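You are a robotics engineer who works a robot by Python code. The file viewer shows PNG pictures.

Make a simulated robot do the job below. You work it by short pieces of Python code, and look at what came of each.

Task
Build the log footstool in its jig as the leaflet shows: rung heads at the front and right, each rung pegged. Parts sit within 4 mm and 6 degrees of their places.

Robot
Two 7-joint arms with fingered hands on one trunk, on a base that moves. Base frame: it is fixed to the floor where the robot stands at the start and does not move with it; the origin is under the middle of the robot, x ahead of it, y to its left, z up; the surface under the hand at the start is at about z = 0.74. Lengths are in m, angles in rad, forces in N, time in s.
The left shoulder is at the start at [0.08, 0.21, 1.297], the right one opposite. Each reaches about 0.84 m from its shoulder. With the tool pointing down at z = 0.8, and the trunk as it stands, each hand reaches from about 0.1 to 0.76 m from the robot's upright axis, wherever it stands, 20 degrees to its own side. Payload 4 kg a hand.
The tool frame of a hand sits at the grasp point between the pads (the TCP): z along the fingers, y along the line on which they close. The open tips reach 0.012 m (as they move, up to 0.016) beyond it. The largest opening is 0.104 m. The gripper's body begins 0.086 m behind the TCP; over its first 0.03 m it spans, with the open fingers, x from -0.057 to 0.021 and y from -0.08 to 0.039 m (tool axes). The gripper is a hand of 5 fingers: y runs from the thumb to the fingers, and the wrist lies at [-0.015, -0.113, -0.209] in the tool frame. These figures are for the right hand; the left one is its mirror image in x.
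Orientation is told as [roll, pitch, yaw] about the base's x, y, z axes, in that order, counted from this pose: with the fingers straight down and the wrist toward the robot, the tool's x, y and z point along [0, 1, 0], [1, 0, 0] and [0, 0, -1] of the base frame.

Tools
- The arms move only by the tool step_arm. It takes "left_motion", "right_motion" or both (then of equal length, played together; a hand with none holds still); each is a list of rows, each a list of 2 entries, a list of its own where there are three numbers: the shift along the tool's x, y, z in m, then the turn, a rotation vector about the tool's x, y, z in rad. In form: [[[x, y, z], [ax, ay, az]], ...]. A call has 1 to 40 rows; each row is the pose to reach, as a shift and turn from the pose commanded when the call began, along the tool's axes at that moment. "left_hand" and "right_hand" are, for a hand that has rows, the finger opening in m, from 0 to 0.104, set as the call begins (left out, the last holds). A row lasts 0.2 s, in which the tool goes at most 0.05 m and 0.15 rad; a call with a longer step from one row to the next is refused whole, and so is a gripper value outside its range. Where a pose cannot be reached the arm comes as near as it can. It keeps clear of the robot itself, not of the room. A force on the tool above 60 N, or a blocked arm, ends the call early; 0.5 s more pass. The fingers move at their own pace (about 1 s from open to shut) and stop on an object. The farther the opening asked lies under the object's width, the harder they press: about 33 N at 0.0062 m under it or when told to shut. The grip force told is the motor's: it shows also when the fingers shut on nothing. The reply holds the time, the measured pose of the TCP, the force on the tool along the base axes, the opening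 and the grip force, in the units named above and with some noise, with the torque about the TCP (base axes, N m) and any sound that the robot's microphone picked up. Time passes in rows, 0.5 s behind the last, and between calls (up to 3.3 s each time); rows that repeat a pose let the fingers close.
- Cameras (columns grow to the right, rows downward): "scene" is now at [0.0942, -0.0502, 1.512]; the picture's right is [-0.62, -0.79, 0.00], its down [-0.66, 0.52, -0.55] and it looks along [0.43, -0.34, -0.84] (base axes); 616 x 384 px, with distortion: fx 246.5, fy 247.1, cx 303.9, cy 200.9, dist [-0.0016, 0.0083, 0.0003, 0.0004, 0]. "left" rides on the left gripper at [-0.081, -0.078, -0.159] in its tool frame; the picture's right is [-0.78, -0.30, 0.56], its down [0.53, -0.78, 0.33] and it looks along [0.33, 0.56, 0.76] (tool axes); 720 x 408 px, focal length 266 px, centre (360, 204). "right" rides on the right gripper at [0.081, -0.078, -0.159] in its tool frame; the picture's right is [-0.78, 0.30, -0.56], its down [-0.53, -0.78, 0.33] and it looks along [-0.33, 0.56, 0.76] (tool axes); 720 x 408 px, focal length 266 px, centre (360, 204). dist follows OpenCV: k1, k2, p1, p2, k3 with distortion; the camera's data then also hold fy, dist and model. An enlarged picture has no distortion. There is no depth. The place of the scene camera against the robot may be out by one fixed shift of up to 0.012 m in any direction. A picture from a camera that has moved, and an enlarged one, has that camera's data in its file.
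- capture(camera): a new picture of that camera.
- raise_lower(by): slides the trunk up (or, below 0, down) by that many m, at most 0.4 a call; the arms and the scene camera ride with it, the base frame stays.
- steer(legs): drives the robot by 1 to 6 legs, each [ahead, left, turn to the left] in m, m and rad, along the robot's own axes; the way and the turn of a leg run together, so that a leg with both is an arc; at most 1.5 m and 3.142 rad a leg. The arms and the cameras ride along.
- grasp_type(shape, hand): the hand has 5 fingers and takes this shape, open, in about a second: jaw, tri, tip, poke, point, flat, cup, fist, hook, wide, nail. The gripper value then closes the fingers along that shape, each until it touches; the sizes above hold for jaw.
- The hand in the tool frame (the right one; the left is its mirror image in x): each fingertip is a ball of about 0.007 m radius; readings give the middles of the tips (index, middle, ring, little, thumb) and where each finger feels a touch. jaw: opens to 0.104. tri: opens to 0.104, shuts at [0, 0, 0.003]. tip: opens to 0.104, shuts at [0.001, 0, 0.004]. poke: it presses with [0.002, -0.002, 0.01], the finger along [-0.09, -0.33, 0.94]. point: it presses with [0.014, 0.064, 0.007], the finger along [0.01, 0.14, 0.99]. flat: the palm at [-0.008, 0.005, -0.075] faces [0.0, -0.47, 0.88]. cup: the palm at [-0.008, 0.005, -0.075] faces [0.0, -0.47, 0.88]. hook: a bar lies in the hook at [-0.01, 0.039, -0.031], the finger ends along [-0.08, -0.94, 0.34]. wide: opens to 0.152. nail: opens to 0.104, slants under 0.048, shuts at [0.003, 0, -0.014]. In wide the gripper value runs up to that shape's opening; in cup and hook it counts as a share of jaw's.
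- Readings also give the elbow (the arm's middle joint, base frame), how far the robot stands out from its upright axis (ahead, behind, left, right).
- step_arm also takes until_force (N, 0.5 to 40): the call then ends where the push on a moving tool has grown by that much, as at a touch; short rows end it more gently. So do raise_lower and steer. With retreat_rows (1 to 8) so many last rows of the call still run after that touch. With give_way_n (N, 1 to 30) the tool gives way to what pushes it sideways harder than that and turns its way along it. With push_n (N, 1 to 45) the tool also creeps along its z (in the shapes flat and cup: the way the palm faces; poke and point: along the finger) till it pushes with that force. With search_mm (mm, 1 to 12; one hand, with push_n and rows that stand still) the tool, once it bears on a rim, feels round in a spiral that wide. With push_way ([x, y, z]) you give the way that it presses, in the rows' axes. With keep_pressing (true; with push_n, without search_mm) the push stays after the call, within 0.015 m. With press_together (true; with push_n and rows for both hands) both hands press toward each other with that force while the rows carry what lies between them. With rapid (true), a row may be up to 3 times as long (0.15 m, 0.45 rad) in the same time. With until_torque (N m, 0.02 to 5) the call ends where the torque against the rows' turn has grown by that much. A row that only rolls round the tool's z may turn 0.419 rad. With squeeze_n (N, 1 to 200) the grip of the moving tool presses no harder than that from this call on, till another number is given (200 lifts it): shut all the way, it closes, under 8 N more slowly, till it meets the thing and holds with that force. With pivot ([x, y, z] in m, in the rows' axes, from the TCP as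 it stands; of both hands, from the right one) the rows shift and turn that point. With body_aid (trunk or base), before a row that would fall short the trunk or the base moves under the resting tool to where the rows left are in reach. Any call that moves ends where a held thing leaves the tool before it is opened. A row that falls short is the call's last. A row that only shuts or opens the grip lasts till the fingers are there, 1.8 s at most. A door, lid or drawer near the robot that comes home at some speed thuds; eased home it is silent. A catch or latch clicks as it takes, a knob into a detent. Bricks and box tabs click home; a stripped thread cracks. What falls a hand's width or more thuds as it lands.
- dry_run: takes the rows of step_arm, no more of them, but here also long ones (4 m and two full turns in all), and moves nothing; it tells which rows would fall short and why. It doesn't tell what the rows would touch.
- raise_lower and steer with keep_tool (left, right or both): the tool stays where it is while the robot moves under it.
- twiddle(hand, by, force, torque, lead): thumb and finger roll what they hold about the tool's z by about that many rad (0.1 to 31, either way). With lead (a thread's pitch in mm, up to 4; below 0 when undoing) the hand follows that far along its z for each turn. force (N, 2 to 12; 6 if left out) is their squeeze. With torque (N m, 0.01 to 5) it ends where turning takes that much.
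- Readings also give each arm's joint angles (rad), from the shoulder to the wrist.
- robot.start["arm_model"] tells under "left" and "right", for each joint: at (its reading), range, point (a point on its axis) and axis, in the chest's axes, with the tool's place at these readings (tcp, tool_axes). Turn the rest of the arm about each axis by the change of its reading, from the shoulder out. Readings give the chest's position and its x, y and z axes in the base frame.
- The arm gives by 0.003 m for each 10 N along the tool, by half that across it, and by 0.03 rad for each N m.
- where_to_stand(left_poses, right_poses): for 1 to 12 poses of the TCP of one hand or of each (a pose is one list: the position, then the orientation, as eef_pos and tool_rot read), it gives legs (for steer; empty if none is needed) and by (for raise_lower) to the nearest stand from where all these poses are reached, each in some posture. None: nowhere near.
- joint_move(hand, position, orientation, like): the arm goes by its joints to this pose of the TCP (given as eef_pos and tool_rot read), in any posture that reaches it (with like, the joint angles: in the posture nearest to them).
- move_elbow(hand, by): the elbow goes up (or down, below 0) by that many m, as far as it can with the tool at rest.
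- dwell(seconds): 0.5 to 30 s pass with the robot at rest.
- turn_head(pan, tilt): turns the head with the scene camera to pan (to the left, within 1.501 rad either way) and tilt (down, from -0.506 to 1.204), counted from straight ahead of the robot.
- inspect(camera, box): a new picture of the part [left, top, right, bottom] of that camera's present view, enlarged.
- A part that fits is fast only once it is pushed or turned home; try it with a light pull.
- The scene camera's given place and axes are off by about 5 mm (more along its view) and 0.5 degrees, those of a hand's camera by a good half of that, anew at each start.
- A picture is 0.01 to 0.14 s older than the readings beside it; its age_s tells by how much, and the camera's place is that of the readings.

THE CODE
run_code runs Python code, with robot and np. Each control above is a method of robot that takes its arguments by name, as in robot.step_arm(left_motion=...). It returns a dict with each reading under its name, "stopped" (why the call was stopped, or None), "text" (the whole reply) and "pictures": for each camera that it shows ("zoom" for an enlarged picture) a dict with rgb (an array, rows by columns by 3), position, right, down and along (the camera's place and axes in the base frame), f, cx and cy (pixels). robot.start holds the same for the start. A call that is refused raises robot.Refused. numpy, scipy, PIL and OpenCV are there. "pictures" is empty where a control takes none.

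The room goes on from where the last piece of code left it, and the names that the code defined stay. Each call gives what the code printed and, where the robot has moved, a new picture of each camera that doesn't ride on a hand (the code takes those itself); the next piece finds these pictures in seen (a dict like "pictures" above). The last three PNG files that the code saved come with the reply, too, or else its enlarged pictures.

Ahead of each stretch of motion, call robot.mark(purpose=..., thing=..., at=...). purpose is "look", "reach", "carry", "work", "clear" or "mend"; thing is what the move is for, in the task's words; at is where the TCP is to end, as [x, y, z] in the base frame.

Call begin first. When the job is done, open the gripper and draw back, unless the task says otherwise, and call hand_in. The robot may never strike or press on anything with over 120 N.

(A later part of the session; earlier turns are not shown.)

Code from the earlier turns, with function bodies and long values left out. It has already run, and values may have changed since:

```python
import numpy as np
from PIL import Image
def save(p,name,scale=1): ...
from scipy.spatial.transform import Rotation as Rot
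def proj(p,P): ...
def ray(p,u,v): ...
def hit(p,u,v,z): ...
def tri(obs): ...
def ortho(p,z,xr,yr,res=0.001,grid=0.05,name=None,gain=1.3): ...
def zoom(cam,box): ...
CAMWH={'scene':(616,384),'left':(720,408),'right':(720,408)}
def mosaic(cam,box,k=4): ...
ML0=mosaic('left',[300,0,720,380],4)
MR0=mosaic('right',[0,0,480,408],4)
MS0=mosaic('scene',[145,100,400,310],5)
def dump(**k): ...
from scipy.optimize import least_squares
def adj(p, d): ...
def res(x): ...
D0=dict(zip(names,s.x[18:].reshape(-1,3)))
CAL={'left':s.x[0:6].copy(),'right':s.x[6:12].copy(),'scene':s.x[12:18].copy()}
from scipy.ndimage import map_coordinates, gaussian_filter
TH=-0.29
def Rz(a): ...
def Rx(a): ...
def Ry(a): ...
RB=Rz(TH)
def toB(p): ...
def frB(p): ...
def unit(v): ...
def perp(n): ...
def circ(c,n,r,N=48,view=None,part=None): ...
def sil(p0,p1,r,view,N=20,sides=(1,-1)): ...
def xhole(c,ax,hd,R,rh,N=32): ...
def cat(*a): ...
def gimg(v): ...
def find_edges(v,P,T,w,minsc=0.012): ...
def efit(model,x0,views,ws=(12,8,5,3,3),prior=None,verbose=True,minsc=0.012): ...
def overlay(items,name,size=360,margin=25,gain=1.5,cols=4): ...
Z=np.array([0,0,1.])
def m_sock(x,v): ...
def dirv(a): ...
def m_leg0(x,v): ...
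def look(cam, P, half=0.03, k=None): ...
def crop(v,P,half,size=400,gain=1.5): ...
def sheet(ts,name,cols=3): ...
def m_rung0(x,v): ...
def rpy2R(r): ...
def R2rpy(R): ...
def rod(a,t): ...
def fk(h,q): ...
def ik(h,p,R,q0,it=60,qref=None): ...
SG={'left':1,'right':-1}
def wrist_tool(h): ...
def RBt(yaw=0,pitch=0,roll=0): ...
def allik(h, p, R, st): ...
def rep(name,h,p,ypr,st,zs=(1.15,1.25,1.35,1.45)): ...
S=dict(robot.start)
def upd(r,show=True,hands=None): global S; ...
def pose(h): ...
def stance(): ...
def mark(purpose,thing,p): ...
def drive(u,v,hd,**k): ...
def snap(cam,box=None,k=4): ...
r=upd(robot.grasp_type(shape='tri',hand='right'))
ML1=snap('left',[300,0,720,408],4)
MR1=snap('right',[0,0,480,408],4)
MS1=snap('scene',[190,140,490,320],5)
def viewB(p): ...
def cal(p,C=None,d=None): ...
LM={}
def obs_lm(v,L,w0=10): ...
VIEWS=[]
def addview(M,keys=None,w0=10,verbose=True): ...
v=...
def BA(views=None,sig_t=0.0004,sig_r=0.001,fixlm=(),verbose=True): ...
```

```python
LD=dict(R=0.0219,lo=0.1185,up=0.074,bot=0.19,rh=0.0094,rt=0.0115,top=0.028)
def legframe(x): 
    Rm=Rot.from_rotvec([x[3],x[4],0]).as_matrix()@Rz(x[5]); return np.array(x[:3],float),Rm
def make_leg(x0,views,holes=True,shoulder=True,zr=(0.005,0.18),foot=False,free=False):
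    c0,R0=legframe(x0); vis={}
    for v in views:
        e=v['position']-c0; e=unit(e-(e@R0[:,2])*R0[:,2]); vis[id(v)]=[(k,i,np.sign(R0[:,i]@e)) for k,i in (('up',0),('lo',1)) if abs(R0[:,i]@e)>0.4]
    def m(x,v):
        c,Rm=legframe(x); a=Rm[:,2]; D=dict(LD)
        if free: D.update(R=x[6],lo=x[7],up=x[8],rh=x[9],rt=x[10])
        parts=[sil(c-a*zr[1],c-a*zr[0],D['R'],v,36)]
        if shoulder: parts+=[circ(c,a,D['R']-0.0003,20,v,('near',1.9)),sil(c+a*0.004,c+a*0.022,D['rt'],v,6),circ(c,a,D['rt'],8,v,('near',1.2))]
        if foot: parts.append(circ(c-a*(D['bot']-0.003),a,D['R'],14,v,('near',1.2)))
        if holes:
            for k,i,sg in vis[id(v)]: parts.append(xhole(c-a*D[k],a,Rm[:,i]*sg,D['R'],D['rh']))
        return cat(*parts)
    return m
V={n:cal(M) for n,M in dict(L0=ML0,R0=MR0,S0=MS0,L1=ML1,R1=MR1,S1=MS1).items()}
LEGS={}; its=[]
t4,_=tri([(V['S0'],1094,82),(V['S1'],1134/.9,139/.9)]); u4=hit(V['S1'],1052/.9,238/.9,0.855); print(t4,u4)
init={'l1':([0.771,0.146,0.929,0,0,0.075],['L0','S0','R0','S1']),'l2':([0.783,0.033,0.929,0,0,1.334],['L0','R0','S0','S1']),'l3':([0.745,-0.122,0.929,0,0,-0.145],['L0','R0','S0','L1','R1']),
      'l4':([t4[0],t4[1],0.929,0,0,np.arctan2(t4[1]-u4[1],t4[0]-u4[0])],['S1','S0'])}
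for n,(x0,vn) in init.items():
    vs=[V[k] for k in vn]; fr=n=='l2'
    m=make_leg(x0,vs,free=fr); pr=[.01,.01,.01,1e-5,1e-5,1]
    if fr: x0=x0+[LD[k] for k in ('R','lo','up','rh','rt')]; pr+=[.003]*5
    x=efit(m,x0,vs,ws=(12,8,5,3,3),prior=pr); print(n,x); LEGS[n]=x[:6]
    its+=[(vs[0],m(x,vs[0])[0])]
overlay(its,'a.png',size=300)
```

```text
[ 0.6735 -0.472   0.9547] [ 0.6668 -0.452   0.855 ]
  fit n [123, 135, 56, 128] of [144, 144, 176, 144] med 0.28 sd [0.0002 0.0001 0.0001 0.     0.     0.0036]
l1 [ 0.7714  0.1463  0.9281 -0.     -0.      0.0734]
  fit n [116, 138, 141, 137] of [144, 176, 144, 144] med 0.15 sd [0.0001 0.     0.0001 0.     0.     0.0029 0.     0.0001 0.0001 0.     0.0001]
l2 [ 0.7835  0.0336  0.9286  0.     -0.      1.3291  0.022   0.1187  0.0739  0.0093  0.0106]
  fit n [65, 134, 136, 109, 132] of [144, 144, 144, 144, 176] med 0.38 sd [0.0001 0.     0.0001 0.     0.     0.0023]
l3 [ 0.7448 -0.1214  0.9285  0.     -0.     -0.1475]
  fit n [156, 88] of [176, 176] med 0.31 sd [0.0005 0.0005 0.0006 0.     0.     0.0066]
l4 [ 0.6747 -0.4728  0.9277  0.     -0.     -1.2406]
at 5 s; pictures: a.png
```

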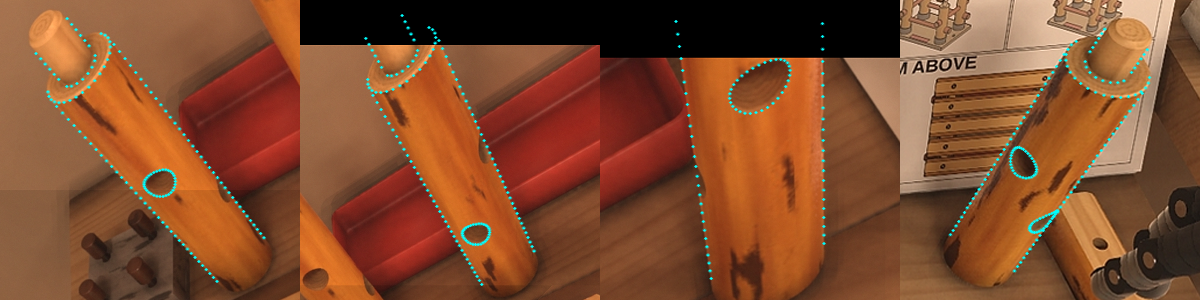

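```python
LD.update(R=0.022,lo=0.1187,up=0.074,rh=0.0093,rt=0.0108)
def dense(wps,blend=0.04):
    P=[np.array(w[0],float) for w in wps]; Rs=[w[1] for w in wps]; R0=Rs[0]
    # quaternion track, continuous in sign
    Q=[Rot.from_matrix(R).as_quat() for R in Rs]
    for i in range(1,len(Q)):
        if Q[i]@Q[i-1]<0: Q[i]=-Q[i]
    X=[np.r_[p,q] for p,q in zip(P,Q)]; out=[X[0]]
    def seg(a,b,n=30): return [a+(b-a)*t for t in np.linspace(0,1,n)[1:]]
    cur=X[0]
    for i in range(1,len(X)-1):
        b=wps[i][2] if len(wps[i])>2 else blend
        la=np.linalg.norm(P[i]-P[i-1]); lb=np.linalg.norm(P[i+1]-P[i])
        A=X[i]+(X[i-1]-X[i])*min(0.5,b/(la+1e-9)); B=X[i]+(X[i+1]-X[i])*min(0.5,b/(lb+1e-9))
        out+=seg(cur,A); out+=[(1-t)**2*A+2*t*(1-t)*X[i]+t*t*B for t in np.linspace(0,1,20)[1:]]; cur=B
    out+=seg(cur,X[-1]); out=np.array(out); out[:,3:]/=np.linalg.norm(out[:,3:],axis=1)[:,None]; return out
def plen(Dn,v,w):
    dp=np.linalg.norm(np.diff(Dn[:,:3],axis=0),axis=1); da=2*np.linalg.norm(np.diff(Dn[:,3:],axis=0),axis=1)
    return np.r_[0,np.cumsum(np.maximum(dp/v,da/w)+1e-9)]
def sample(Dn,s,N,ramp=2.5):
    t=np.linspace(0,N,N*20+1); r=min(ramp,N/2); vel=np.minimum(1,np.minimum(t/r,(N-t)/(r*1.2)))+1e-6; c=np.r_[0,np.cumsum((vel[1:]+vel[:-1])/2)]; c=c/c[-1]*s[-1]
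    sk=c[20::20]; Y=np.stack([np.interp(sk,s,Dn[:,j]) for j in range(7)],1)
    return [(y[:3],Rot.from_quat(y[3:]).as_matrix()) for y in Y]
def torows(h,poses,ref=None):
    p0,R0=ref or pose(h)
    return [[[float(x) for x in R0.T@(p-p0)],[float(x) for x in Rot.from_matrix(R0.T@R).as_rotvec()]] for p,R in poses]
def plan(L=None,R=None,v=0.04,w=0.12,blend=0.04,hold=0,nmin=2):
    D={h:dense([pose(h)]+list(W),blend) for h,W in (('left',L),('right',R)) if W}
    Ls={h:plen(D[h],v,w) for h in D}; T=max(s[-1] for s in Ls.values()); N=max(nmin,int(np.ceil(T+min(2.8,1.25*T+0.3))))
    out={}
    for h in D:
        ps=sample(D[h],Ls[h],N); ps+= [ps[-1]]*hold; out[h]=ps
    return out
def go(L=None,R=None,lh=None,rh=None,v=0.04,w=0.12,blend=0.04,hold=0,nmin=2,dry=False,show=True,**kw):
    P=plan(L,R,v,w,blend,hold,nmin); a={h+'_motion':torows(h,P[h]) for h in P}
    if dry:
        r=robot.dry_run(**a); print('dry',len(list(a.values())[0]),'rows:',r['text']); return r
    if lh is not None: a['left_hand']=lh
    if rh is not None: a['right_hand']=rh
    return upd(robot.step_arm(**a,**kw),show,list(P))
def grip(h,wd,n=1,**kw):
    return upd(robot.step_arm(**{h+'_motion':[[[0,0,0],[0,0,0]]]*n,h+'_hand':wd},**kw),True,[h])
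def V3(*a): return np.array(a,float)
x=LEGS['l1']; W=[(V3(x[0],x[1],0.985),RBt(0.04))]
go(L=W,dry=True)
mark('reach','leg',W[-1][0]); r=go(L=W,lh=0.075)
print(r.keys(), r['pictures'].keys())
ML2=snap('left',[240,60,720,408],4); addview(ML2); save(ML2,'a.png',0.5)
```

```text
dry 11 rows: every row is in reach
left fingertips at the last pose, as now bent (base frame): [[0.835, -0.102, 0.983], [0.84, -0.086, 0.982], [0.78, -0.054, 1.041], [0.782, -0.043, 1.047], [0.723, -0.065, 0.984]]
t=8.4 stopped: None {"left joints allow a turn about the tool's z of": [1.571, -1.396]}
   l [0.7709 0.147  0.9856] ypr [ 0.038 -0.003  0.004] F [-0.   0.7  0.1] M [ 0.01 -0.04 -0.01] w 0.0767 g 0.1 elb [0.38 0.19 1.07]
dict_keys(['stopped', 'text', 'time_s', 'left_eef_pos', 'left_tool_rot', 'left_wrist_force', 'left_moment', 'left_gripper_width', 'left_grasp_force', 'left_shape', 'left_fingertips', 'left_joint angles', 'left_elbow', 'right_eef_pos', 'right_tool_rot', 'right_wrist_force', 'right_moment', 'right_gripper_width', 'right_grasp_force', 'right_shape', 'right_fingertips', 'right_joint angles', 'right_elbow', "left joints allow a turn about the tool's z of", 'trunk travel left (down, up)', 'robot x, y, heading', 'stands out', 'chest position', 'chest axes', 'head pan, tilt', 'pictures']) dict_keys([])
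left {'s4r': (10.4, 4.9), 's4l': (3.4, 6.1)}
at 8 s; pictures: scene, a.png
```

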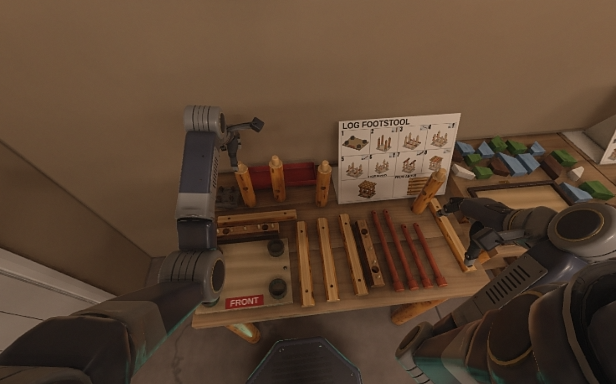

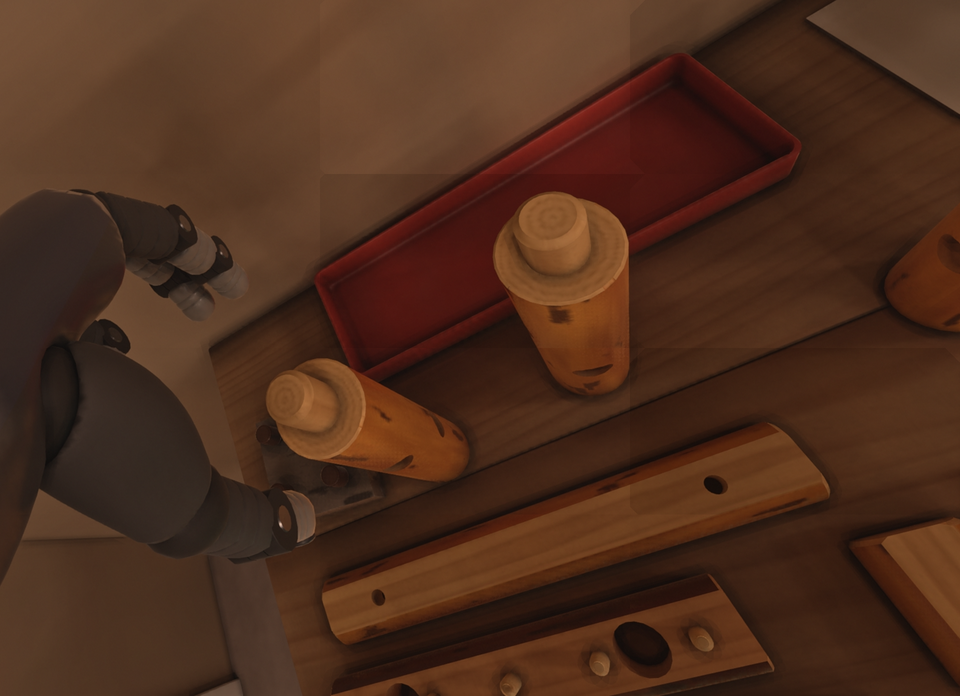

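```python
def obs_lm(v,L,w0=10):
    uv0=proj(v,L['c']); h,w=v['rgb'].shape[:2]
    if not(0<uv0[0]<w and 0<uv0[1]<h): return None
    if L.get('near'): P,T=cat(*[circ(L['c'],Z,r,40,v,('near',L['near'])) for r in L['r']])
    else: P,T=cat(*[circ(L['c'],Z,r,36) for r in L['r']])
    U=proj(v,P); rad=np.linalg.norm(U-uv0,axis=1).mean()
    t=proj(v,P+T*1e-4)-U; t/=np.linalg.norm(t,axis=1)[:,None]; n=np.stack([-t[:,1],t[:,0]],1); G=gimg(v)
    g=np.arange(-w0,w0+1); sh=np.stack(np.meshgrid(g,g),-1).reshape(-1,2).astype(float)
    q=U[None]+sh[:,None]; smp=lambda q: np.stack([map_coordinates(G[...,c],[q[...,1]-.5,q[...,0]-.5],order=1,mode='nearest') for c in range(3)],-1)
    sc=np.sqrt(np.linalg.norm(smp(q+n)-smp(q-n),axis=-1)).mean(1); d=sh[sc.argmax()]
    for w_ in (3,2.5,2.5):
        v2=dict(v); v2['cx']=v['cx']+d[0]; v2['cy']=v['cy']+d[1]
        e,nn,ok=find_edges(v2,P,T,w_,0.015)
        if ok.sum()<0.55*len(P): return None
        sg=((U-uv0)*nn).sum(1)/rad
        f=lambda x:(((U+x[:2]-e)*nn).sum(1)+x[2]*sg)[ok]
        s=least_squares(f,[*d,0],loss='cauchy',f_scale=0.5); d=s.x[:2]
    inl=(np.abs(s.fun)<0.8).sum()/len(P)
    if inl<(0.6 if len(L['r'])>1 else 0.7) or abs(s.x[2])>1.8: return None
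    return uv0+d,inl,s.x[2]/rad*np.mean(L['r'])
for k in LM:
    if k[0]=='s': LM[k]['r']=[0.0045]
    if k[0]=='b': LM[k]['r']=[0.0116]
for n,x in LEGS.items(): LM[n]=dict(c=x[:3].copy(),r=[0.022],near=2.3)
MS2=snap('scene',[190,140,490,320],5); VIEWS.append(MS2)
for M in VIEWS: addview(M,w0=16,verbose=False); print(M['cam'],list(M['obs']))
BA(); print(np.array([M['d']*1000 for M in VIEWS]).round(1)); print({n:LM[n]['c'] for n in LEGS})
```

```text
left ['s1f', 's1n', 's2f', 's2n', 's3f', 's4r', 's4l', 'bBr', 'BR', 'BL', 'l1']
right ['s1f', 's1n', 's2f', 's2n', 's3f', 's3n', 's4r', 's4l', 'bBr', 'bAf', 'bAn', 'FR', 'BR', 's5n', 'l3']
scene ['s1f', 's1n', 's2f', 's2n', 's3f', 's3n', 's4r', 'bAf', 'bAn', 'FR', 'BR', 'BL', 'l1', 'l2', 'l3', 'l4']
left ['s1f', 's1n', 's2f', 's2n', 's3f', 's3n', 's4r', 'bBr', 'bAf', 'BR', 'l3']
right ['s1f', 's2f', 's2n', 's3f', 's3n', 's4r', 'bAf', 'bAn', 's5f']
scene ['s1n', 's2n', 's3f', 's3n', 's4l', 'bBr', 'bAf', 'bAn', 'BL', 'FL', 'bBl', 's5f', 's5n', 'l1', 'l2', 'l3', 'l4']
left ['s4r', 's4l']
scene ['s1f', 's1n', 's2f', 's2n', 's3f', 's3n', 's4r', 's4l', 'bBr', 'bAf', 'bAn', 'FR', 'BR', 'bBl', 's5f', 's5n', 'l1', 'l2', 'l3', 'l4']
left [ 0.0027 -0.      0.0005 -0.005  -0.0012 -0.0026] +- [0.0019 0.0013 0.0016 0.0018 0.0014 0.0016]
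right [-0.0002  0.0005 -0.0042 -0.0027 -0.0016  0.0023] +- [0.0012 0.0014 0.0018 0.0015 0.0015 0.0017]
scene [-0.0025  0.0092 -0.0023  0.0008  0.0041  0.0024] +- [0.0016 0.0032 0.0039 0.0015 0.0016 0.0017]
shift [-0.0041  0.0015 -0.0018] +- [0.0018 0.0019 0.0048]
cost 53.91563083024081 n 355 max 36.63227156633119
view d (mm,mrad) rms [0.233  0.055  0.4322 0.306  0.3219 0.4186] max [0.3966 0.1102 1.0722 0.4317 0.6419 0.7183]
{'s1f': (0.6168, -0.034, 0.7607), 'bAf': (0.5879, -0.2453, 0.7706), 'FR': (0.4301, 0.0548, 0.7835), 'BR': (0.5617, 0.0552, 0.7835), 'BL': (0.5613, 0.2546, 0.7835), 'FL': (0.4297, 0.2541, 0.7835)} +- [0.0015 0.0017 0.002 ]
[[ 0.2 -0.1 -0.  -0.2 -0.4  0.4]
 [ 0.3 -0.  -0.2 -0.4  0.5  0.7]
 [-0.1  0.1  0.1 -0.3 -0.  -0.1]
 [-0.4  0.  -0.5 -0.4  0.2 -0.7]
 [-0.3  0.   0.1  0.2 -0.6 -0.5]
 [ 0.  -0.  -0.1  0.2  0.   0.1]
 [ 0.1  0.1  1.1  0.4  0.   0. ]
 [ 0.  -0.   0.   0.1  0.1  0.1]]
{'l1': array([0.7687, 0.144 , 0.9292]), 'l2': array([0.7805, 0.032 , 0.93  ]), 'l3': array([ 0.7419, -0.1222,  0.9297]), 'l4': array([ 0.6712, -0.4704,  0.9301])}
at 8 s; pictures: 139_zoom.png, 140_zoom.png, 141_zoom.png
```

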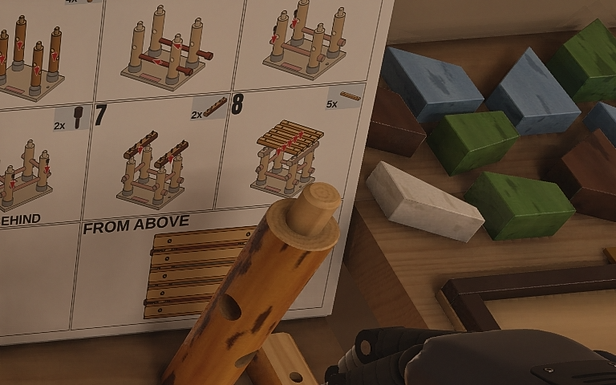

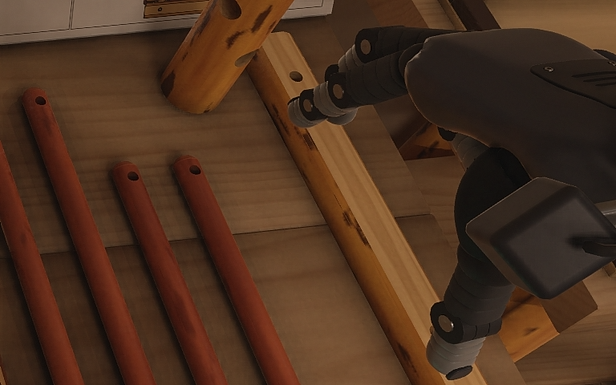

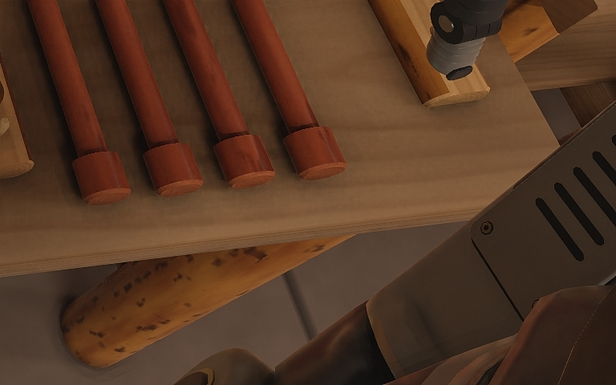

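```python
def tiny(): Image.new('RGB',(8,8)).save('t.png')
def prune(th=2.0):
    for i,M in enumerate(VIEWS):
        v=cal(M)
        for k in list(M['obs']):
            e=np.linalg.norm(proj(v,LM[k]['c'])-M['obs'][k])
            if e>th: print('drop',i,k,round(e,1)); del M['obs'][k]
prune(); addview(ML2,w0=16); BA(); prune()
v=cal(ML2)
overlay([(v,circ(LM[k]['c'],Z,LM[k]['r'][0])[0]) for k in ('l1','l2','bBr','s4r')],'a.png',size=300)
for k in ('l1','l2','bBr'): print(k,obs_lm(v,LM[k],16),proj(v,LM[k]['c']))
```

```text
drop 1 s5n 12.8
left {'s4r': (0.1, -0.1), 's4l': (-0.2, 0.1), 'bBr': (0.2, 0.2), 'l1': (0.2, -0.4)}
left [ 0.0028  0.0001  0.     -0.0051 -0.0013 -0.0023] +- [0.0019 0.0013 0.0015 0.0017 0.0013 0.0016]
right [-0.0002  0.0012 -0.0045 -0.0023 -0.0018  0.0029] +- [0.0012 0.0014 0.0018 0.0014 0.0014 0.0017]
scene [-0.0023  0.0084 -0.0024 -0.0003  0.0046  0.0025] +- [0.0016 0.0032 0.0039 0.0015 0.0015 0.0016]
shift [-0.0042  0.002  -0.0015] +- [0.0017 0.0019 0.0048]
cost 14.327790413646222 n 357 max 2.458451404153655
view d (mm,mrad) rms [0.229  0.0548 0.3989 0.2439 0.2081 0.4885] max [0.3791 0.0894 0.9834 0.4288 0.4203 0.9783]
{'s1f': (0.6163, -0.0341, 0.761), 'bAf': (0.5872, -0.2454, 0.7709), 'FR': (0.4298, 0.0548, 0.7837), 'BR': (0.5613, 0.0551, 0.7837), 'BL': (0.561, 0.2545, 0.7837), 'FL': (0.4294, 0.2542, 0.7837)} +- [0.0015 0.0017 0.0019]
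l1 (array([636.0945, 814.7118]), np.float64(0.95), np.float64(-5.8165359731683064e-05)) [636.0728 814.7418]
l2 None [1114.1401  502.3026]
bBr (array([1283.4584, 1298.8236]), np.float64(0.75), np.float64(0.00014703801097627764)) [1283.5112 1298.7769]
at 8 s; pictures: a.png
```

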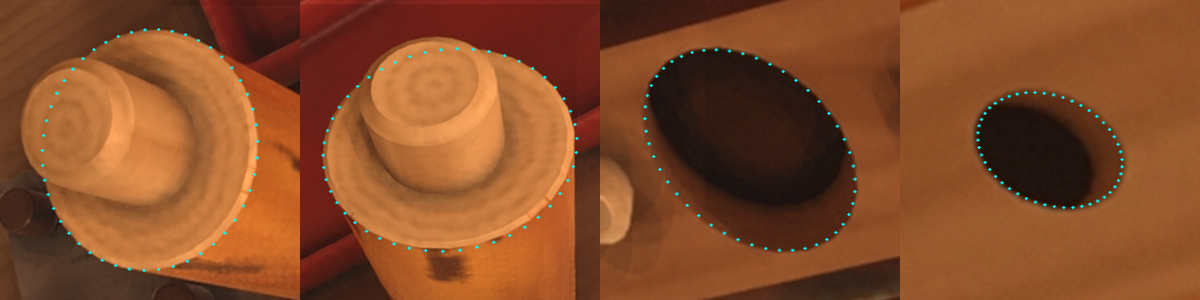

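```python
def tips(h,St=None):
    St=St or S; p=toB(St[h+'_eef_pos']); R=RB.T@rpy2R(St[h+'_tool_rot']); return p+np.array(St[h+'_fingertips'])@R.T
def ball(c,r,v,N=30): return circ(c,v['position']-c,r,N)
def look(cam,P,half=0.03):
    b=robot.capture(camera=cam)['pictures'][cam]; b['cam']=cam; b['S']=dict(S); v=cal(b); P=np.atleast_2d(P); uv=proj(v,P); W,H=CAMWH[cam]
    m=half*v['f']/((P.mean(0)-v['position'])@v['along']); lo=uv.min(0)-m; hi=uv.max(0)+m; c=(lo+hi)/2
    w=max(hi[0]-lo[0],(hi[1]-lo[1])*W/H,W/6.0); w=min(w,W); h=w*H/W
    c=np.clip(c,[w/2,h/2],[W-w/2,H-h/2])
    z=zoom(cam,[c[0]-w/2,c[1]-h/2,c[0]+w/2,c[1]+h/2]); z['cam']=cam; z['S']=dict(S); return z
T=tips('left'); v=cal(ML2); TR=tips('right'); vs=cal(MS2); vr=cal(MR1)
overlay([(v,cat(ball(T[0],.007,v),ball(T[1],.007,v))[0]),(v,ball(T[4],.007,v)[0]),(vr,cat(ball(TR[0],.007,vr),ball(TR[1],.007,vr))[0]),(vr,ball(TR[4],.007,vr)[0]),(vs,cat(ball(TR[0],.007,vs),ball(TR[1],.007,vs))[0]),(vs,ball(TR[4],.007,vs)[0])],'a.png',size=330,margin=50,gain=2.2,cols=3)
z=look('scene',pose('right')[0]+V3(-0.03,0,0.07),0.12); save(z,'b.png',1.5)
```

```text
at 8 s; pictures: a.png, b.png
```

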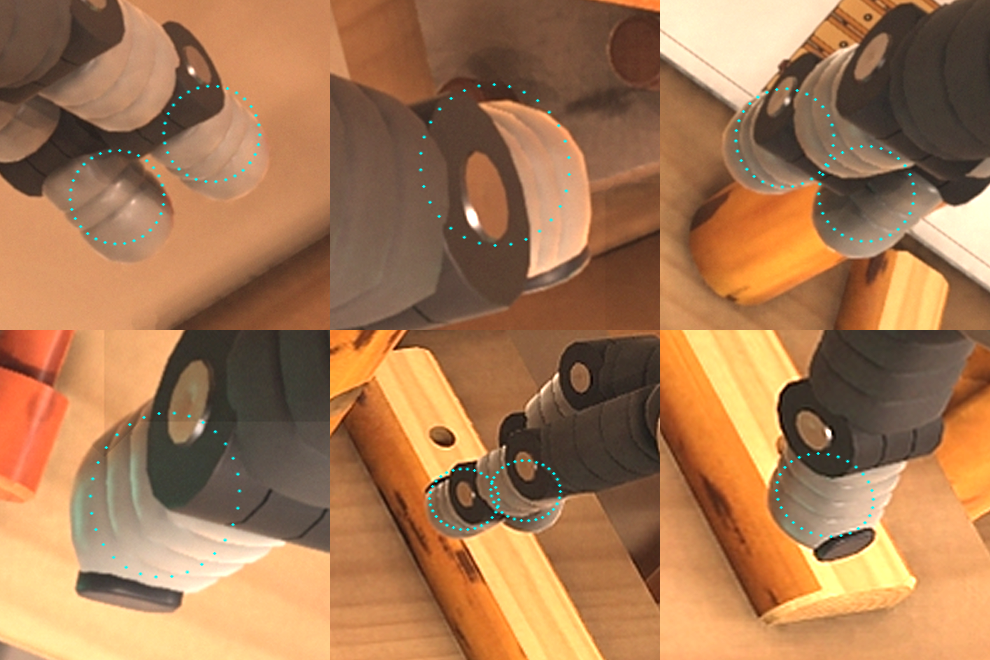

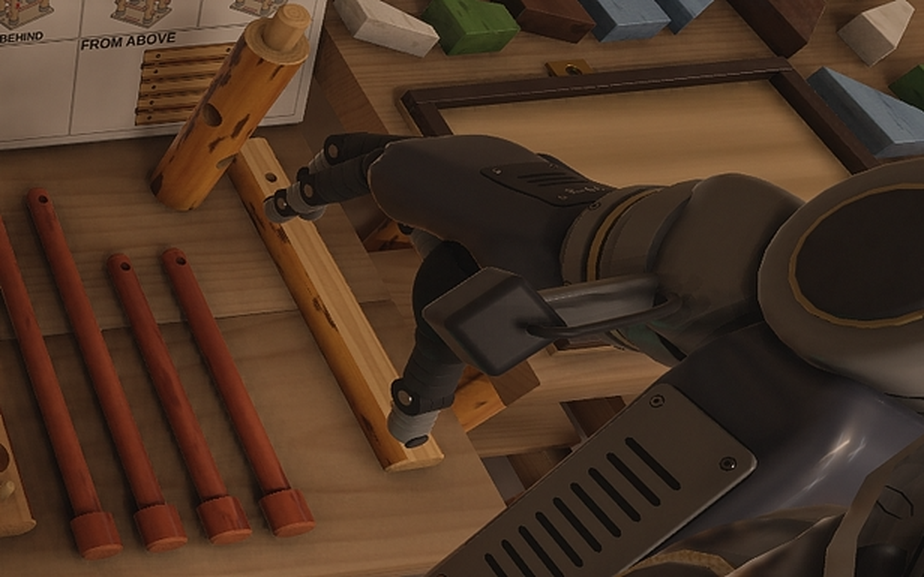

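```python
c=LM['l1']['c']; p=V3(c[0],c[1],c[2]-0.016)
mark('reach','leg',p); go(L=[(p,RBt(0.04))],lh=0.064,v=0.03)
r=grip('left',0.0); print(r['left_fingertips']); print([l for l in r['text'].split('\n') if 'touch' in l or 'sound' in l])
ML3=snap('left',[280,150,520,408],4)
x0=[*LM['l1']['c'],0,0,LEGS['l1'][5]]
zs=look('scene',[c,c-Z*0.19],0.03); vs=[cal(ML3),cal(zs)]
m=make_leg(x0,vs); x=efit(m,x0,vs,ws=(10,6,4,3,3)); print(x, x-np.array(x0))
overlay([(v,m(x,v)[0]) for v in vs],'a.png',size=500,margin=60)
```

```text
t=9.9 stopped: None {"left joints allow a turn about the tool's z of": [1.396, -1.222]}
   l [0.7681 0.1432 0.913 ] ypr [ 0.044  0.003 -0.001] F [0.7 0.4 1. ] M [-0.04  0.02  0.01] w 0.0653 g 0.1 elb [0.36 0.19 1.05]
t=11.8 stopped: None {'left_mean force': [0.13, 0.04, 0.07], 'left_touch': [[-0.0088, 0.0185, 0.0038], [0.0077, 0.0191, 0.0033], None, None, [0.0, -0.0234, 0.0034]], 'right_mean force': [-0.16, 0.07, 0.05], "left joints allow a turn about the tool's z of": [1.396, -1.222]}
   l [0.768  0.1433 0.913 ] ypr [ 0.044  0.003 -0.001] F [ 0.3 -0.4  0.2] M [-0.    0.01 -0.01] w 0.0287 g 33.4 elb [0.36 0.19 1.05]
[[-0.0103, 0.0216, 0.0041], [0.0093, 0.0224, 0.0042], [0.0246, -0.0071, -0.0601], [0.0361, -0.0084, -0.066], [0.0008, -0.0274, 0.0022]]
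['left_touch: [[-0.0088, 0.0185, 0.0038], [0.0077, 0.0191, 0.0033], -, -, [0.0, -0.0234, 0.0034]]']
  fit n [68, 112] of [176, 144] med 0.46 sd [0.0001 0.0001 0.0002 0.0009 0.0011 0.0051]
[ 0.7689  0.1445  0.9273 -0.0049  0.0211  0.0836] [ 0.0006  0.0007 -0.0021 -0.0049  0.0211  0.0102]
at 12 s; pictures: scene, a.png
```

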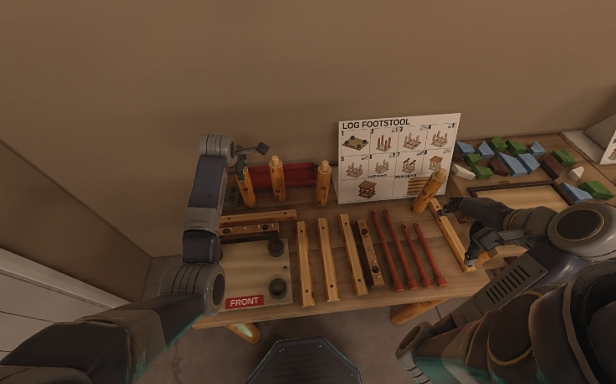

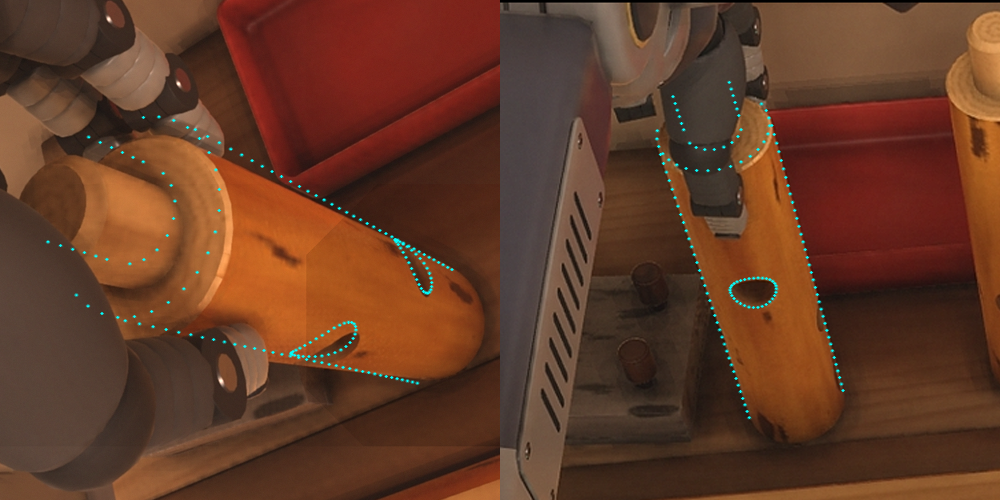

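```python
x0=[0.7665,0.143,0.929,0,0,0.07]
m=make_leg(x0,vs,foot=True)
xa=efit(m,x0,vs[:1],ws=(25,16,10,6,4,3,3)); print(xa)
xb=efit(m,x0,vs[1:],ws=(8,6,4,3,3)); print(xb)
overlay([(vs[0],m(xa,vs[0])[0]),(vs[1],m(xa,vs[1])[0])],'a.png',size=500,margin=60)
print(ML3['position'],S['left_eef_pos'], RBt(*[0.044,0.003,-0.001]).T@(toB(ML3['position'])-pose('left')[0]))
for M in (ML0,ML1,ML2,MR0,MR1):
    h=M['cam']; St=M['S']; R=rpy2R(St[h+'_tool_rot']); print(h,R.T@(M['position']-St[h+'_eef_pos']),R.T@M['along'],R.T@M['right'])
```

```text
fit n [151] of [190] med 0.28 sd [0.0001 0.0001 0.0003 0.0006 0.0006 0.0034]
[ 0.7629  0.1435  0.9277  0.0069 -0.0246  0.0682]
  fit n [140] of [158] med 0.12 sd [0.0014 0.0003 0.0015 0.001  0.0024 0.0062]
[ 0.7663  0.1439  0.9264  0.0054 -0.024   0.0762]
[ 0.6808 -0.1409  1.0719] [0.7769, -0.0823, 0.913] [-0.0804 -0.0794 -0.1586]
left [-0.0809 -0.0784 -0.1592] [0.3325 0.5562 0.7616] [-0.7768 -0.2964  0.5556]
left [-0.0816 -0.0782 -0.1581] [0.3351 0.5571 0.7599] [-0.7743 -0.2966  0.559 ]
left [-0.0812 -0.0803 -0.1603] [0.3334 0.556  0.7615] [-0.776  -0.297   0.5565]
right [ 0.0831 -0.0802 -0.1598] [-0.3338  0.5556  0.7615] [-0.7775  0.2947 -0.5557]
right [ 0.0823 -0.0798 -0.1605] [-0.3336  0.5535  0.7631] [-0.778   0.2954 -0.5544]
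at 12 s; pictures: a.png
```

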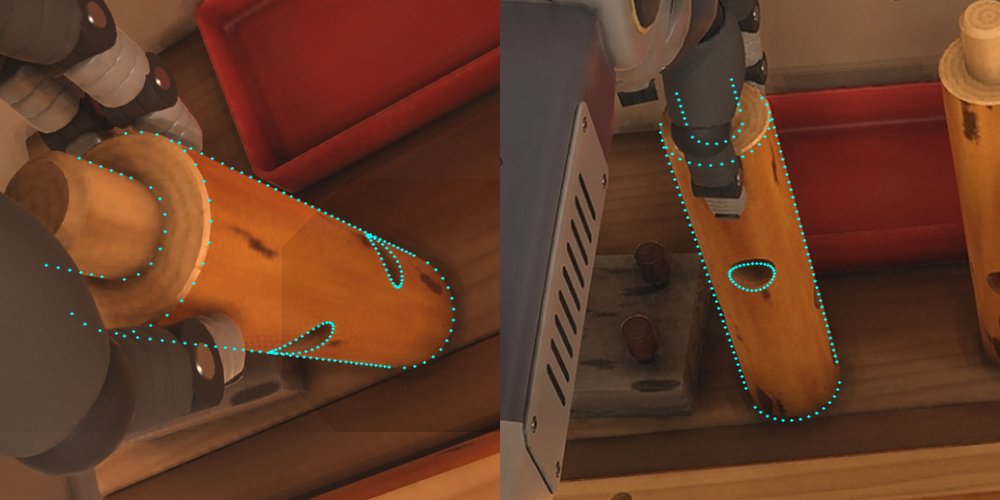

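```python
def mount(h):
    s=SG[h]; Rm=np.stack([[-0.7765,-0.2964*s,0.556*s],[0.5344*s,-0.7775,0.332],[0.3336*s,0.555,0.762]],1); U,_,Vt=np.linalg.svd(Rm)
    return np.array([-0.081*s,-0.078,-0.159]),U@Vt
def viewB(p):
    q=dict(p); h=p['cam']
    if h!='scene' and USE_TCP:
        St=p['S']; P=toB(St[h+'_eef_pos']); R=RB.T@rpy2R(St[h+'_tool_rot']); t,Rm=mount(h); Rc=R@Rm
        q['position']=P+R@t; q['right'],q['down'],q['along']=Rc[:,0],Rc[:,1],Rc[:,2]
    else:
        for k in ('position','right','down','along'): q[k]=toB(p[k])
    return q
print(MS1['position'],MS2['position'],zs['position'],MS1['along'],MS2['along'],zs['along'],MS1['right'],MS2['right'],zs['right'])
LM['l1']['gone']=True
USE_TCP=True
for M in VIEWS: M['d']=np.zeros(6)
BA(); print(np.array([M['d']*1000 for M in VIEWS]).round(1))
vs=[cal(ML3),cal(zs)]; m=make_leg(xa,vs,foot=True)
xa=efit(m,xa,vs[:1],ws=(10,6,4,3,3)); print(xa); xb=efit(m,xa,vs,ws=(6,4,3,3)); print(xb, LM['l1']['c'])
p,R=pose('left'); c,Rl=legframe(xa); print('in hand',R.T@(c-p),R.T@Rl[:,2]); tiny()
```

```text
[ 0.2134 -0.0659  1.5154] [ 0.2146 -0.0656  1.5154] [ 0.2146 -0.0656  1.5154] [ 0.5363 -0.223  -0.814 ] [ 0.5357 -0.2231 -0.8144] [ 0.5357 -0.2232 -0.8144] [-0.3849 -0.9229 -0.0008] [-0.3849 -0.923  -0.0003] [-0.3849 -0.923  -0.0003]
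left [ 0.0022 -0.0012  0.0004 -0.0029 -0.0011 -0.0001] +- [0.0017 0.0013 0.0016 0.0016 0.0013 0.0015]
right [-0.0006  0.0005 -0.0069 -0.0037 -0.0013  0.006 ] +- [0.0013 0.0013 0.0018 0.0014 0.0014 0.0017]
scene [-0.0023  0.0076 -0.0029 -0.0005  0.0062  0.0037] +- [0.0015 0.0032 0.004  0.0015 0.0015 0.0016]
shift [-0.0032  0.0033 -0.0005] +- [0.0017 0.0018 0.0049]
cost 12.938985994967332 n 357 max 3.4743752731658764
view d (mm,mrad) rms [0.0873 0.0883 0.1203 0.234  0.4838 0.3891] max [0.1337 0.1792 0.226  0.5733 1.1599 0.7771]
{'s1f': (0.6187, -0.0342, 0.76), 'bAf': (0.5893, -0.2462, 0.77), 'FR': (0.4318, 0.0554, 0.7828), 'BR': (0.5637, 0.0554, 0.7828), 'BL': (0.5638, 0.2555, 0.7828), 'FL': (0.4317, 0.2554, 0.7828)} +- [0.0014 0.0015 0.0019]
[[ 0.1 -0.1 -0.2 -0.1  0.4 -0.4]
 [ 0.1 -0.   0.   0.3  0.3  0.8]
 [-0.1  0.   0.1 -0.  -0.1 -0. ]
 [ 0.1 -0.1  0.2 -0.  -1.2  0.5]
 [-0.1  0.1 -0.1 -0.6 -0.4 -0.4]
 [ 0.   0.  -0.1  0.   0.1  0.1]
 [-0.1  0.2 -0.  -0.1  0.3 -0.2]
 [ 0.  -0.   0.  -0.   0.2  0. ]]
  fit n [83] of [190] med 0.55 sd [0.0001 0.0002 0.0004 0.0012 0.0009 0.007 ]
[ 0.7623  0.1425  0.929   0.0087 -0.0238  0.0389]
  fit n [74, 102] of [190, 158] med 0.49 sd [0.0001 0.0001 0.0003 0.0007 0.0007 0.0058]
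[ 0.7617  0.1421  0.9305  0.0077 -0.027   0.0425] [0.7716 0.144  0.929 ]
in hand [-0.0006 -0.0058 -0.016 ] [-0.0087 -0.0271 -0.9996]
at 12 s; pictures: t.png
```

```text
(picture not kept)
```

```python
ML3=snap('left',[280,60,720,408],4); addview(ML3,w0=20)
CAL['f']=np.zeros(3); FI={'left':0,'right':1,'scene':2}
def cal(p,C=None,d=None):
    C=C or CAL; q=adj(viewB(p),C[p['cam']]); q['f']=p['f']*(1+C['f'][FI[p['cam']]])
    if p['cam']=='scene': q['position']=q['position']+Rz(p['S']['robot x, y, heading'][2]-TH)@C['shift']
    d=p.get('d') if d is None else d
    if d is not None: q=adj(q,d)
    return q
EXTRA=[]
def BA(views=None,sig_t=0.00025,sig_r=0.0007,verbose=True,sig_f=0.003):
    views=[M for M in (views or VIEWS) if M['obs']]
    keys=[k for k in LM if sum(k in M['obs'] for M in views)>=1]; nk=len(keys); ix={k:i for i,k in enumerate(keys)}
    X0=np.array([LM[k]['c'] for k in keys]); nv=len(views)
    def unpack(x): return dict(left=x[0:6],right=x[6:12],scene=x[12:18],shift=x[18:21],f=x[21:24]),x[24:24+3*nk].reshape(-1,3),x[24+3*nk:].reshape(-1,6)
    groups=[[k for k in keys if k[0]==g and LM[k].get('flat',True)] for g in 'sbl']+[[k for k in ('FR','BR','BL','FL') if k in ix]]
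    VB=[viewB({k:v for k,v in M.items() if k!='rgb'}) for M in views]; OI=[[ix[k] for k in M['obs']] for M in views]; OU=[np.array(list(M['obs'].values())) for M in views]
    def vres(i,C,X,d):
        M=views[i]; q=adj(VB[i],C[M['cam']]); q['f']=M['f']*(1+C['f'][FI[M['cam']]])
        if M['cam']=='scene': q['position']=q['position']+Rz(M['S']['robot x, y, heading'][2]-TH)@C['shift']
        return ((proj(adj(q,d),X[OI[i]])-OU[i])/0.35).ravel()
    pt=np.array([0.0025,0.0025,0.004]); stt=np.array([[sig_t*(3 if M['cam']=='scene' else 1)]*3+[sig_r]*3 for M in views])
    def rs(x):
        C,X,Dv=unpack(x); r=[vres(i,C,X,Dv[i]) for i in range(nv)]
        r+=[C['left'][:3]/pt,C['left'][3:]/0.004,C['right'][:3]/pt,C['right'][3:]/0.004,C['scene'][:3]/pt/1.7,C['scene'][3:]/0.007,C['shift']/0.007,C['f']/sig_f]
        r+=[(Dv/stt).ravel(),((X-X0)/0.02).ravel()]
        for g in groups:
            if g: z=X[[ix[k] for k in g],2]; r.append((z-z.mean())/0.0002)
        for e in EXTRA: r.append(np.atleast_1d(e(C,{k:X[ix[k]] for k in keys})))
        return np.concatenate(r)
    x0=np.r_[CAL['left'],CAL['right'],CAL['scene'],CAL['shift'],CAL['f'],X0.ravel(),np.concatenate([M.get('d',np.zeros(6)) for M in views])]
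    s=least_squares(rs,x0,loss='soft_l1',f_scale=2,x_scale=0.001,max_nfev=12); C,X,Dv=unpack(s.x)
    sd=np.sqrt(np.diag(np.linalg.inv(s.jac.T@s.jac)))
    for k in C: CAL[k]=C[k].copy()
    for k in keys: LM[k]['c']=X[ix[k]].copy()
    for M,d in zip(views,Dv): M['d']=d.copy()
    if verbose:
        for k,i in (('left',0),('right',6),('scene',12),('shift',18),('f',21)): print(k,np.round(CAL[k]*1000,1),'+-',np.round(1000*sd[i:i+len(CAL[k])],1))
        print('cost %.1f n %d max %.1f'%(s.cost,len(s.fun),np.abs(s.fun).max()),'view d rms',np.round(np.sqrt((Dv**2).mean(0))*1000,2),'max',np.round(np.abs(Dv).max(0)*1000,2))
        print({k:tuple(np.round(LM[k]['c'],4).tolist()) for k in keys if k in('FR','BR','BL','FL')},'+-',sd[24+3*ix['BR']:27+3*ix['BR']])
BA(sig_f=0.01)
def rfit(m,x0,vs,sched=((25,16,10,6,4,3,3),(12,8,5,3,3),(6,4,3,3)),prior=None,minsc=0.012):
    best=None
    for ws in sched:
        x=efit(m,x0,vs,ws=ws,prior=prior,verbose=False,minsc=minsc); ns=[]
        for v in vs:
            P,T=m(x,v); e,n,ok=find_edges(v,P,T,3,minsc); ns.append((int((ok&(np.abs(((proj(v,P)-e)*n).sum(1))<0.8)).sum()),len(P)))
        sc=sum(a for a,b in ns)
        if best is None or sc>best[0]: best=(sc,x,ns)
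    print('  inliers',best[2]); return best[1]
vs=[cal(ML3),cal(zs)]; x0=[0.7655,0.1435,0.928,0.006,-0.024,0.07]; m=make_leg(x0,vs,foot=True)
xa=rfit(m,x0,vs[:1]); print(xa); xb=rfit(m,x0,vs[1:]); print(xb, LM['l1']['c'])
p,R=pose('left'); c,Rl=legframe(xa); print('in hand',R.T@(c-p),R.T@Rl[:,2]); tiny()
```

```text
left {'s4l': (1.5, 0.6)}
left [ 2.2 -1.2  0.1 -2.7 -1.   0.2] +- [1.5 1.2 2.  1.2 1.1 1.1]
right [-0.4  0.6 -7.3 -4.2 -1.1  6.3] +- [1.4 1.2 2.  1.3 1.2 1.2]
scene [-1.9  5.6 -4.8 -0.6  6.7  3.9] +- [1.8 3.2 4.6 1.4 1.3 1.1]
shift [-3.3  3.8 -3.5] +- [2.  2.  5.1]
f [-0.2 -0.4 -1. ] +- [1.6 1.9 2.8]
cost 13.5 n 372 max 1.8 view d rms [0.09 0.07 0.11 0.22 0.36 0.33] max [0.21 0.11 0.19 0.49 0.69 0.66]
{'FR': (0.4315, 0.0552, 0.7831), 'BR': (0.5635, 0.0552, 0.7831), 'BL': (0.5636, 0.2553, 0.7831), 'FL': (0.4316, 0.2553, 0.7831)} +- [0.0012 0.0012 0.0022]
  inliers [(140, 190)]
[ 0.766   0.1429  0.9291  0.0072 -0.0259  0.0667]
  inliers [(134, 158)]
[ 0.7676  0.1435  0.9283  0.0048 -0.0236  0.074 ] [0.7714 0.1437 0.9293]
in hand [-0.0004 -0.002  -0.0161] [-0.0071 -0.0292 -0.9995]
at 12 s; pictures: t.png
```

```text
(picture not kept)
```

```python
def add_touch(M,Pw,target,axes=(0,1),sig=0.0007):
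    v=cal(M); Rc=np.stack([v['right'],v['down'],v['along']],1); pc=Rc.T@(Pw-v['position']); h=M['cam']; t,Rm=mount(h); d=M.get('d',np.zeros(6)).copy()
    base=dict(position=t,right=Rm[:,0],down=Rm[:,1],along=Rm[:,2])
    def e(C,X):
        q=adj(adj(base,C[h]),d); P=q['position']+np.stack([q['right'],q['down'],q['along']],1)@pc
        return (P-np.array(target))[list(axes)]/sig
    EXTRA.append(e)
add_touch(ML3,c-Rl[:,2]*0.0195,(-0.0005,-0.0015,0.0035))
def inhand(h,c,Rl): p,R=pose(h); return R.T@(c-p),R.T@Rl
def handfor(G,c,Rl): R=Rl@G[1].T; return c-R@G[0],R
G=inhand('left',c,Rl); LD['bot']=0.191
sk=LM['BL']['c']; pt,Rt=handfor(G,sk+Z*(LD['bot']+0.006),np.eye(3))
p,R=pose('left'); W=[(p+Z*0.08,R,0.03),(pt+Z*0.03,Rt,0.025),(pt,Rt)]
mark('carry','leg',pt-Z*0.034); go(L=W,v=0.035)
def legviews(h,c,extra=()):
    Mh=snap(h,[280,150,560,408] if h=='left' else [160,150,440,408],4); zs=look('scene',[c+Z*0.0,c-Z*0.215],0.035); return Mh,zs
p,R=pose('left'); c=p+R@G[0]
Mh,zs=legviews('left',c); vs=[cal(Mh),cal(zs)]
def x_of(c,Rl):
    a=Rl[:,2]; rv=np.cross(Z,a); rv=rv/(np.linalg.norm(rv)+1e-12)*np.arcsin(np.linalg.norm(rv)); Ry_=Rot.from_rotvec(rv).as_matrix().T@Rl
    return np.r_[c,rv[:2],np.arctan2(Ry_[1,0],Ry_[0,0])]
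x0=x_of(c,R@G[1]); m=make_leg(x0,vs,foot=True)
xa=rfit(m,x0,vs[:1]); xb=rfit(m,x0,vs[1:]); print(x0,xa,xb,sep='\n')
overlay([(v,cat(m(x,v),circ(sk,Z,0.0225),circ(sk,Z,0.0265))[0]) for v,x in zip(vs,(xa,xb))],'a.png',size=600,margin=40)
```

```text
t=14.8 stopped: None {'left_touch': [[-0.0074, 0.0189, 0.0042], [0.0093, 0.0186, 0.0037], None, None, [-0.0003, -0.0227, 0.003]], "left joints allow a turn about the tool's z of": [3.491, -3.665]}
   l [0.5653 0.2564 0.9654] ypr [-0.025  0.028 -0.009] F [-0.1  0.9 -1.8] M [ 0.01  0.   -0.02] w 0.0276 g 33.4 elb [0.22 0.22 1.  ]
  inliers [(137, 190)]
  inliers [(141, 190)]
[ 0.5637  0.2562  0.9815 -0.002  -0.0012 -0.0021]
[ 0.5634  0.2567  0.9807  0.0075 -0.0009  0.0243]
[ 0.5627  0.2554  0.9804  0.0088 -0.0035  0.0274]
at 15 s; pictures: scene, a.png
```

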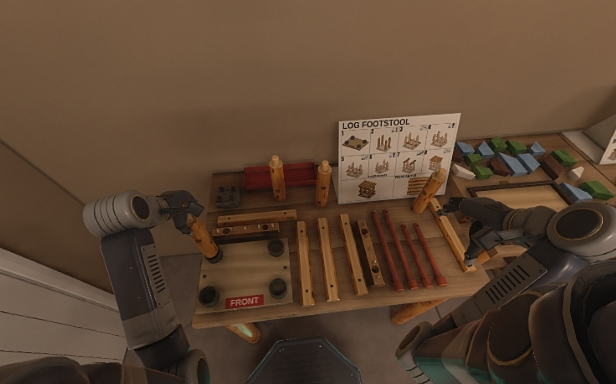

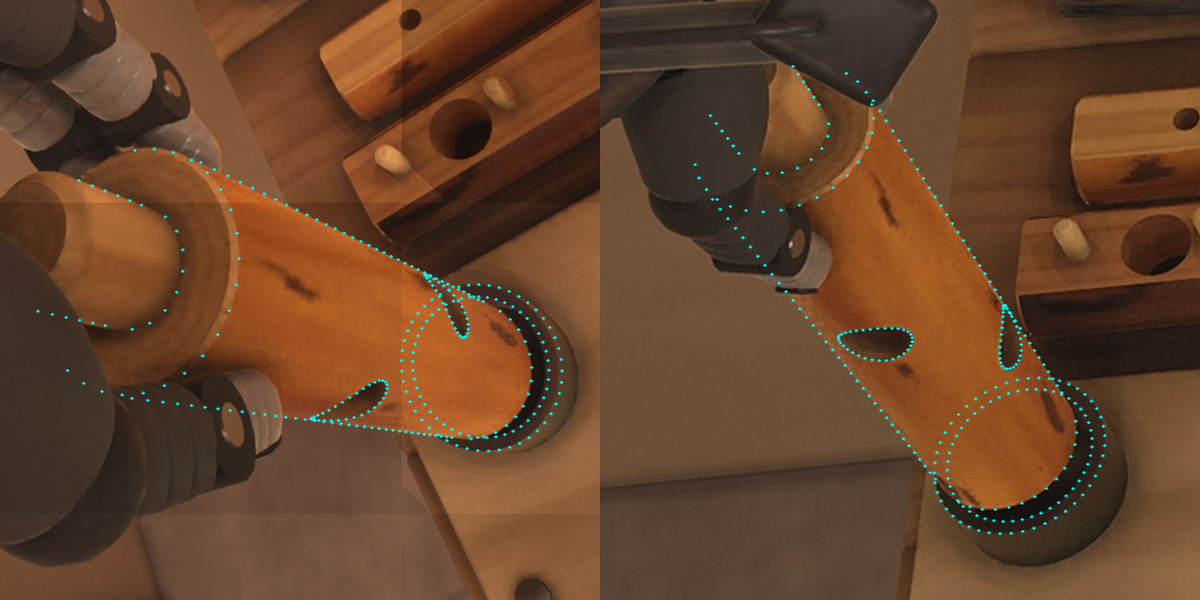

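```python
def rimshift(v,sk,half=1.0):
    # how far the seen rim lies from where the fit puts it, as a shift at the rim's height
    m=lambda x,v: cat(circ([x[0],x[1],sk[2]],Z,0.0225,24,v,('near',half)),circ([x[0],x[1],sk[2]],Z,0.0265,24,v,('near',half)))
    return efit(m,sk[:2],[v],ws=(5,3,3),verbose=False)-sk[:2]
print([rimshift(v,sk,1.5) for v in vs])
x=(xa+xb)/2; c,Rl=legframe(x); G=inhand('left',c,Rl)
def down(h): return [float(a) for a in pose(h)[1].T@(-Z)]
def press(h,way,n=3,**kw):
    w=[float(a) for a in pose(h)[1].T@unit(way)]
    r=upd(robot.step_arm(**{h+'_motion':[[[0,0,0],[0,0,0]]]*n},push_way=w,**kw),True,[h]); return r
pt,Rt=handfor(G,sk+Z*(LD['bot']+0.003),np.eye(3))
mark('carry','leg',pt-Z*0.031); go(L=[(pt,Rt)],nmin=3); print('target',pt); tiny()
```

```text
[array([0.0005, 0.001 ]), array([0.0002, 0.    ])]
t=15.8 stopped: None {'left_touch': [[-0.0061, 0.0183, 0.0046], [0.0093, 0.0186, 0.0038], None, None, [0.0006, -0.0233, 0.0032]], "left joints allow a turn about the tool's z of": [3.491, -3.665]}
   l [0.5658 0.255  0.9609] ypr [-0.053  0.032 -0.018] F [ 0.3 -0.6 -1.8] M [-0.01 -0.    0.01] w 0.0273 g 33.2 elb [0.22 0.22 1.  ]
target [0.5658 0.2554 0.9619]
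at 16 s; pictures: scene, t.png
```

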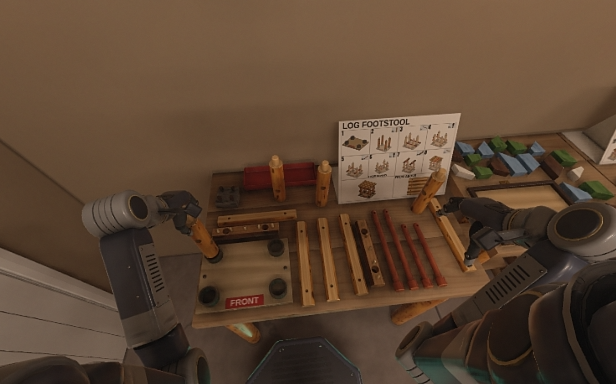

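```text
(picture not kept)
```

```python
def measure_leg(h,G,name=None,sk=None,use=(0,1)):
    p,R=pose(h); c=p+R@G[0]; Mh,zs=legviews(h,c); vs=[cal(Mh),cal(zs)]
    x0=x_of(c,R@G[1]); m=make_leg(x0,vs,foot=True); xs=[rfit(m,x0,[vs[i]]) for i in use]
    for x in xs:
        c,Rl=legframe(x); print('  leg',x,'foot',c-Rl[:,2]*LD['bot'])
    if sk is not None: print('  socket',sk,[rimshift(vs[i],sk,1.5) for i in use])
    if name: overlay([(vs[i],cat(m(x,vs[i]),*([circ(sk,Z,0.0265)] if sk is not None else []))[0]) for i,x in zip(use,xs)],name,size=400,margin=30)
    return xs,vs
xs,vs=measure_leg('left',G,None,sk)
c,Rl=legframe(np.mean(xs,0)); e=(c-Rl[:,2]*LD['bot']-sk)[:2]; print(e)
if np.linalg.norm(e)<0.0015:
    mark('work','leg',pose('left')[0]-Z*0.03); r=press('left',-Z,push_n=12,search_mm=3); print(r['text'].split('\n')[-3:])
tiny()
```

```text
inliers [(143, 190)]
  inliers [(140, 190)]
  leg [ 0.5639  0.2559  0.9767  0.0008  0.0034 -0.0301] foot [0.5632 0.256  0.7857]
  leg [ 0.5644  0.2567  0.9764  0.0012  0.0004 -0.0219] foot [0.5644 0.2569 0.7854]
  socket [0.5636 0.2553 0.7831] [array([-0.0002, -0.0006]), array([0.0003, 0.0001])]
[0.0002 0.0012]
t=34.7 stopped: None {'left_mean force': [-0.19, 0.07, 3.09], 'left_touch': [[-0.0059, 0.0188, 0.0033], [0.0089, 0.0189, 0.0044], None, None, [0.0017, -0.0227, 0.0036]], 'right_mean force': [0.02, -0.03, 0.01], "left joints allow a turn about the tool's z of": [3.491, -3.665], 'the left tool went since the first touch': [0.0003, -0.0006, 0.0002]}
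   l [0.5662 0.2537 0.9268] ypr [-0.054  0.028 -0.016] F [-0.9  0.1  4.7] M [-0.02  0.05  0.01] w 0.0261 g 32.7 elb [0.21 0.21 0.99]
['chest position: [0.1082, -0.0252, 1.2972]', 'chest axes: [[0.9571, -0.2898, -0.0009], [0.2898, 0.9571, 0.0006], [0.0007, -0.0008, 1.0]]', 'head pan, tilt: [-0.101, 0.949]']
at 35 s; pictures: scene, t.png
```

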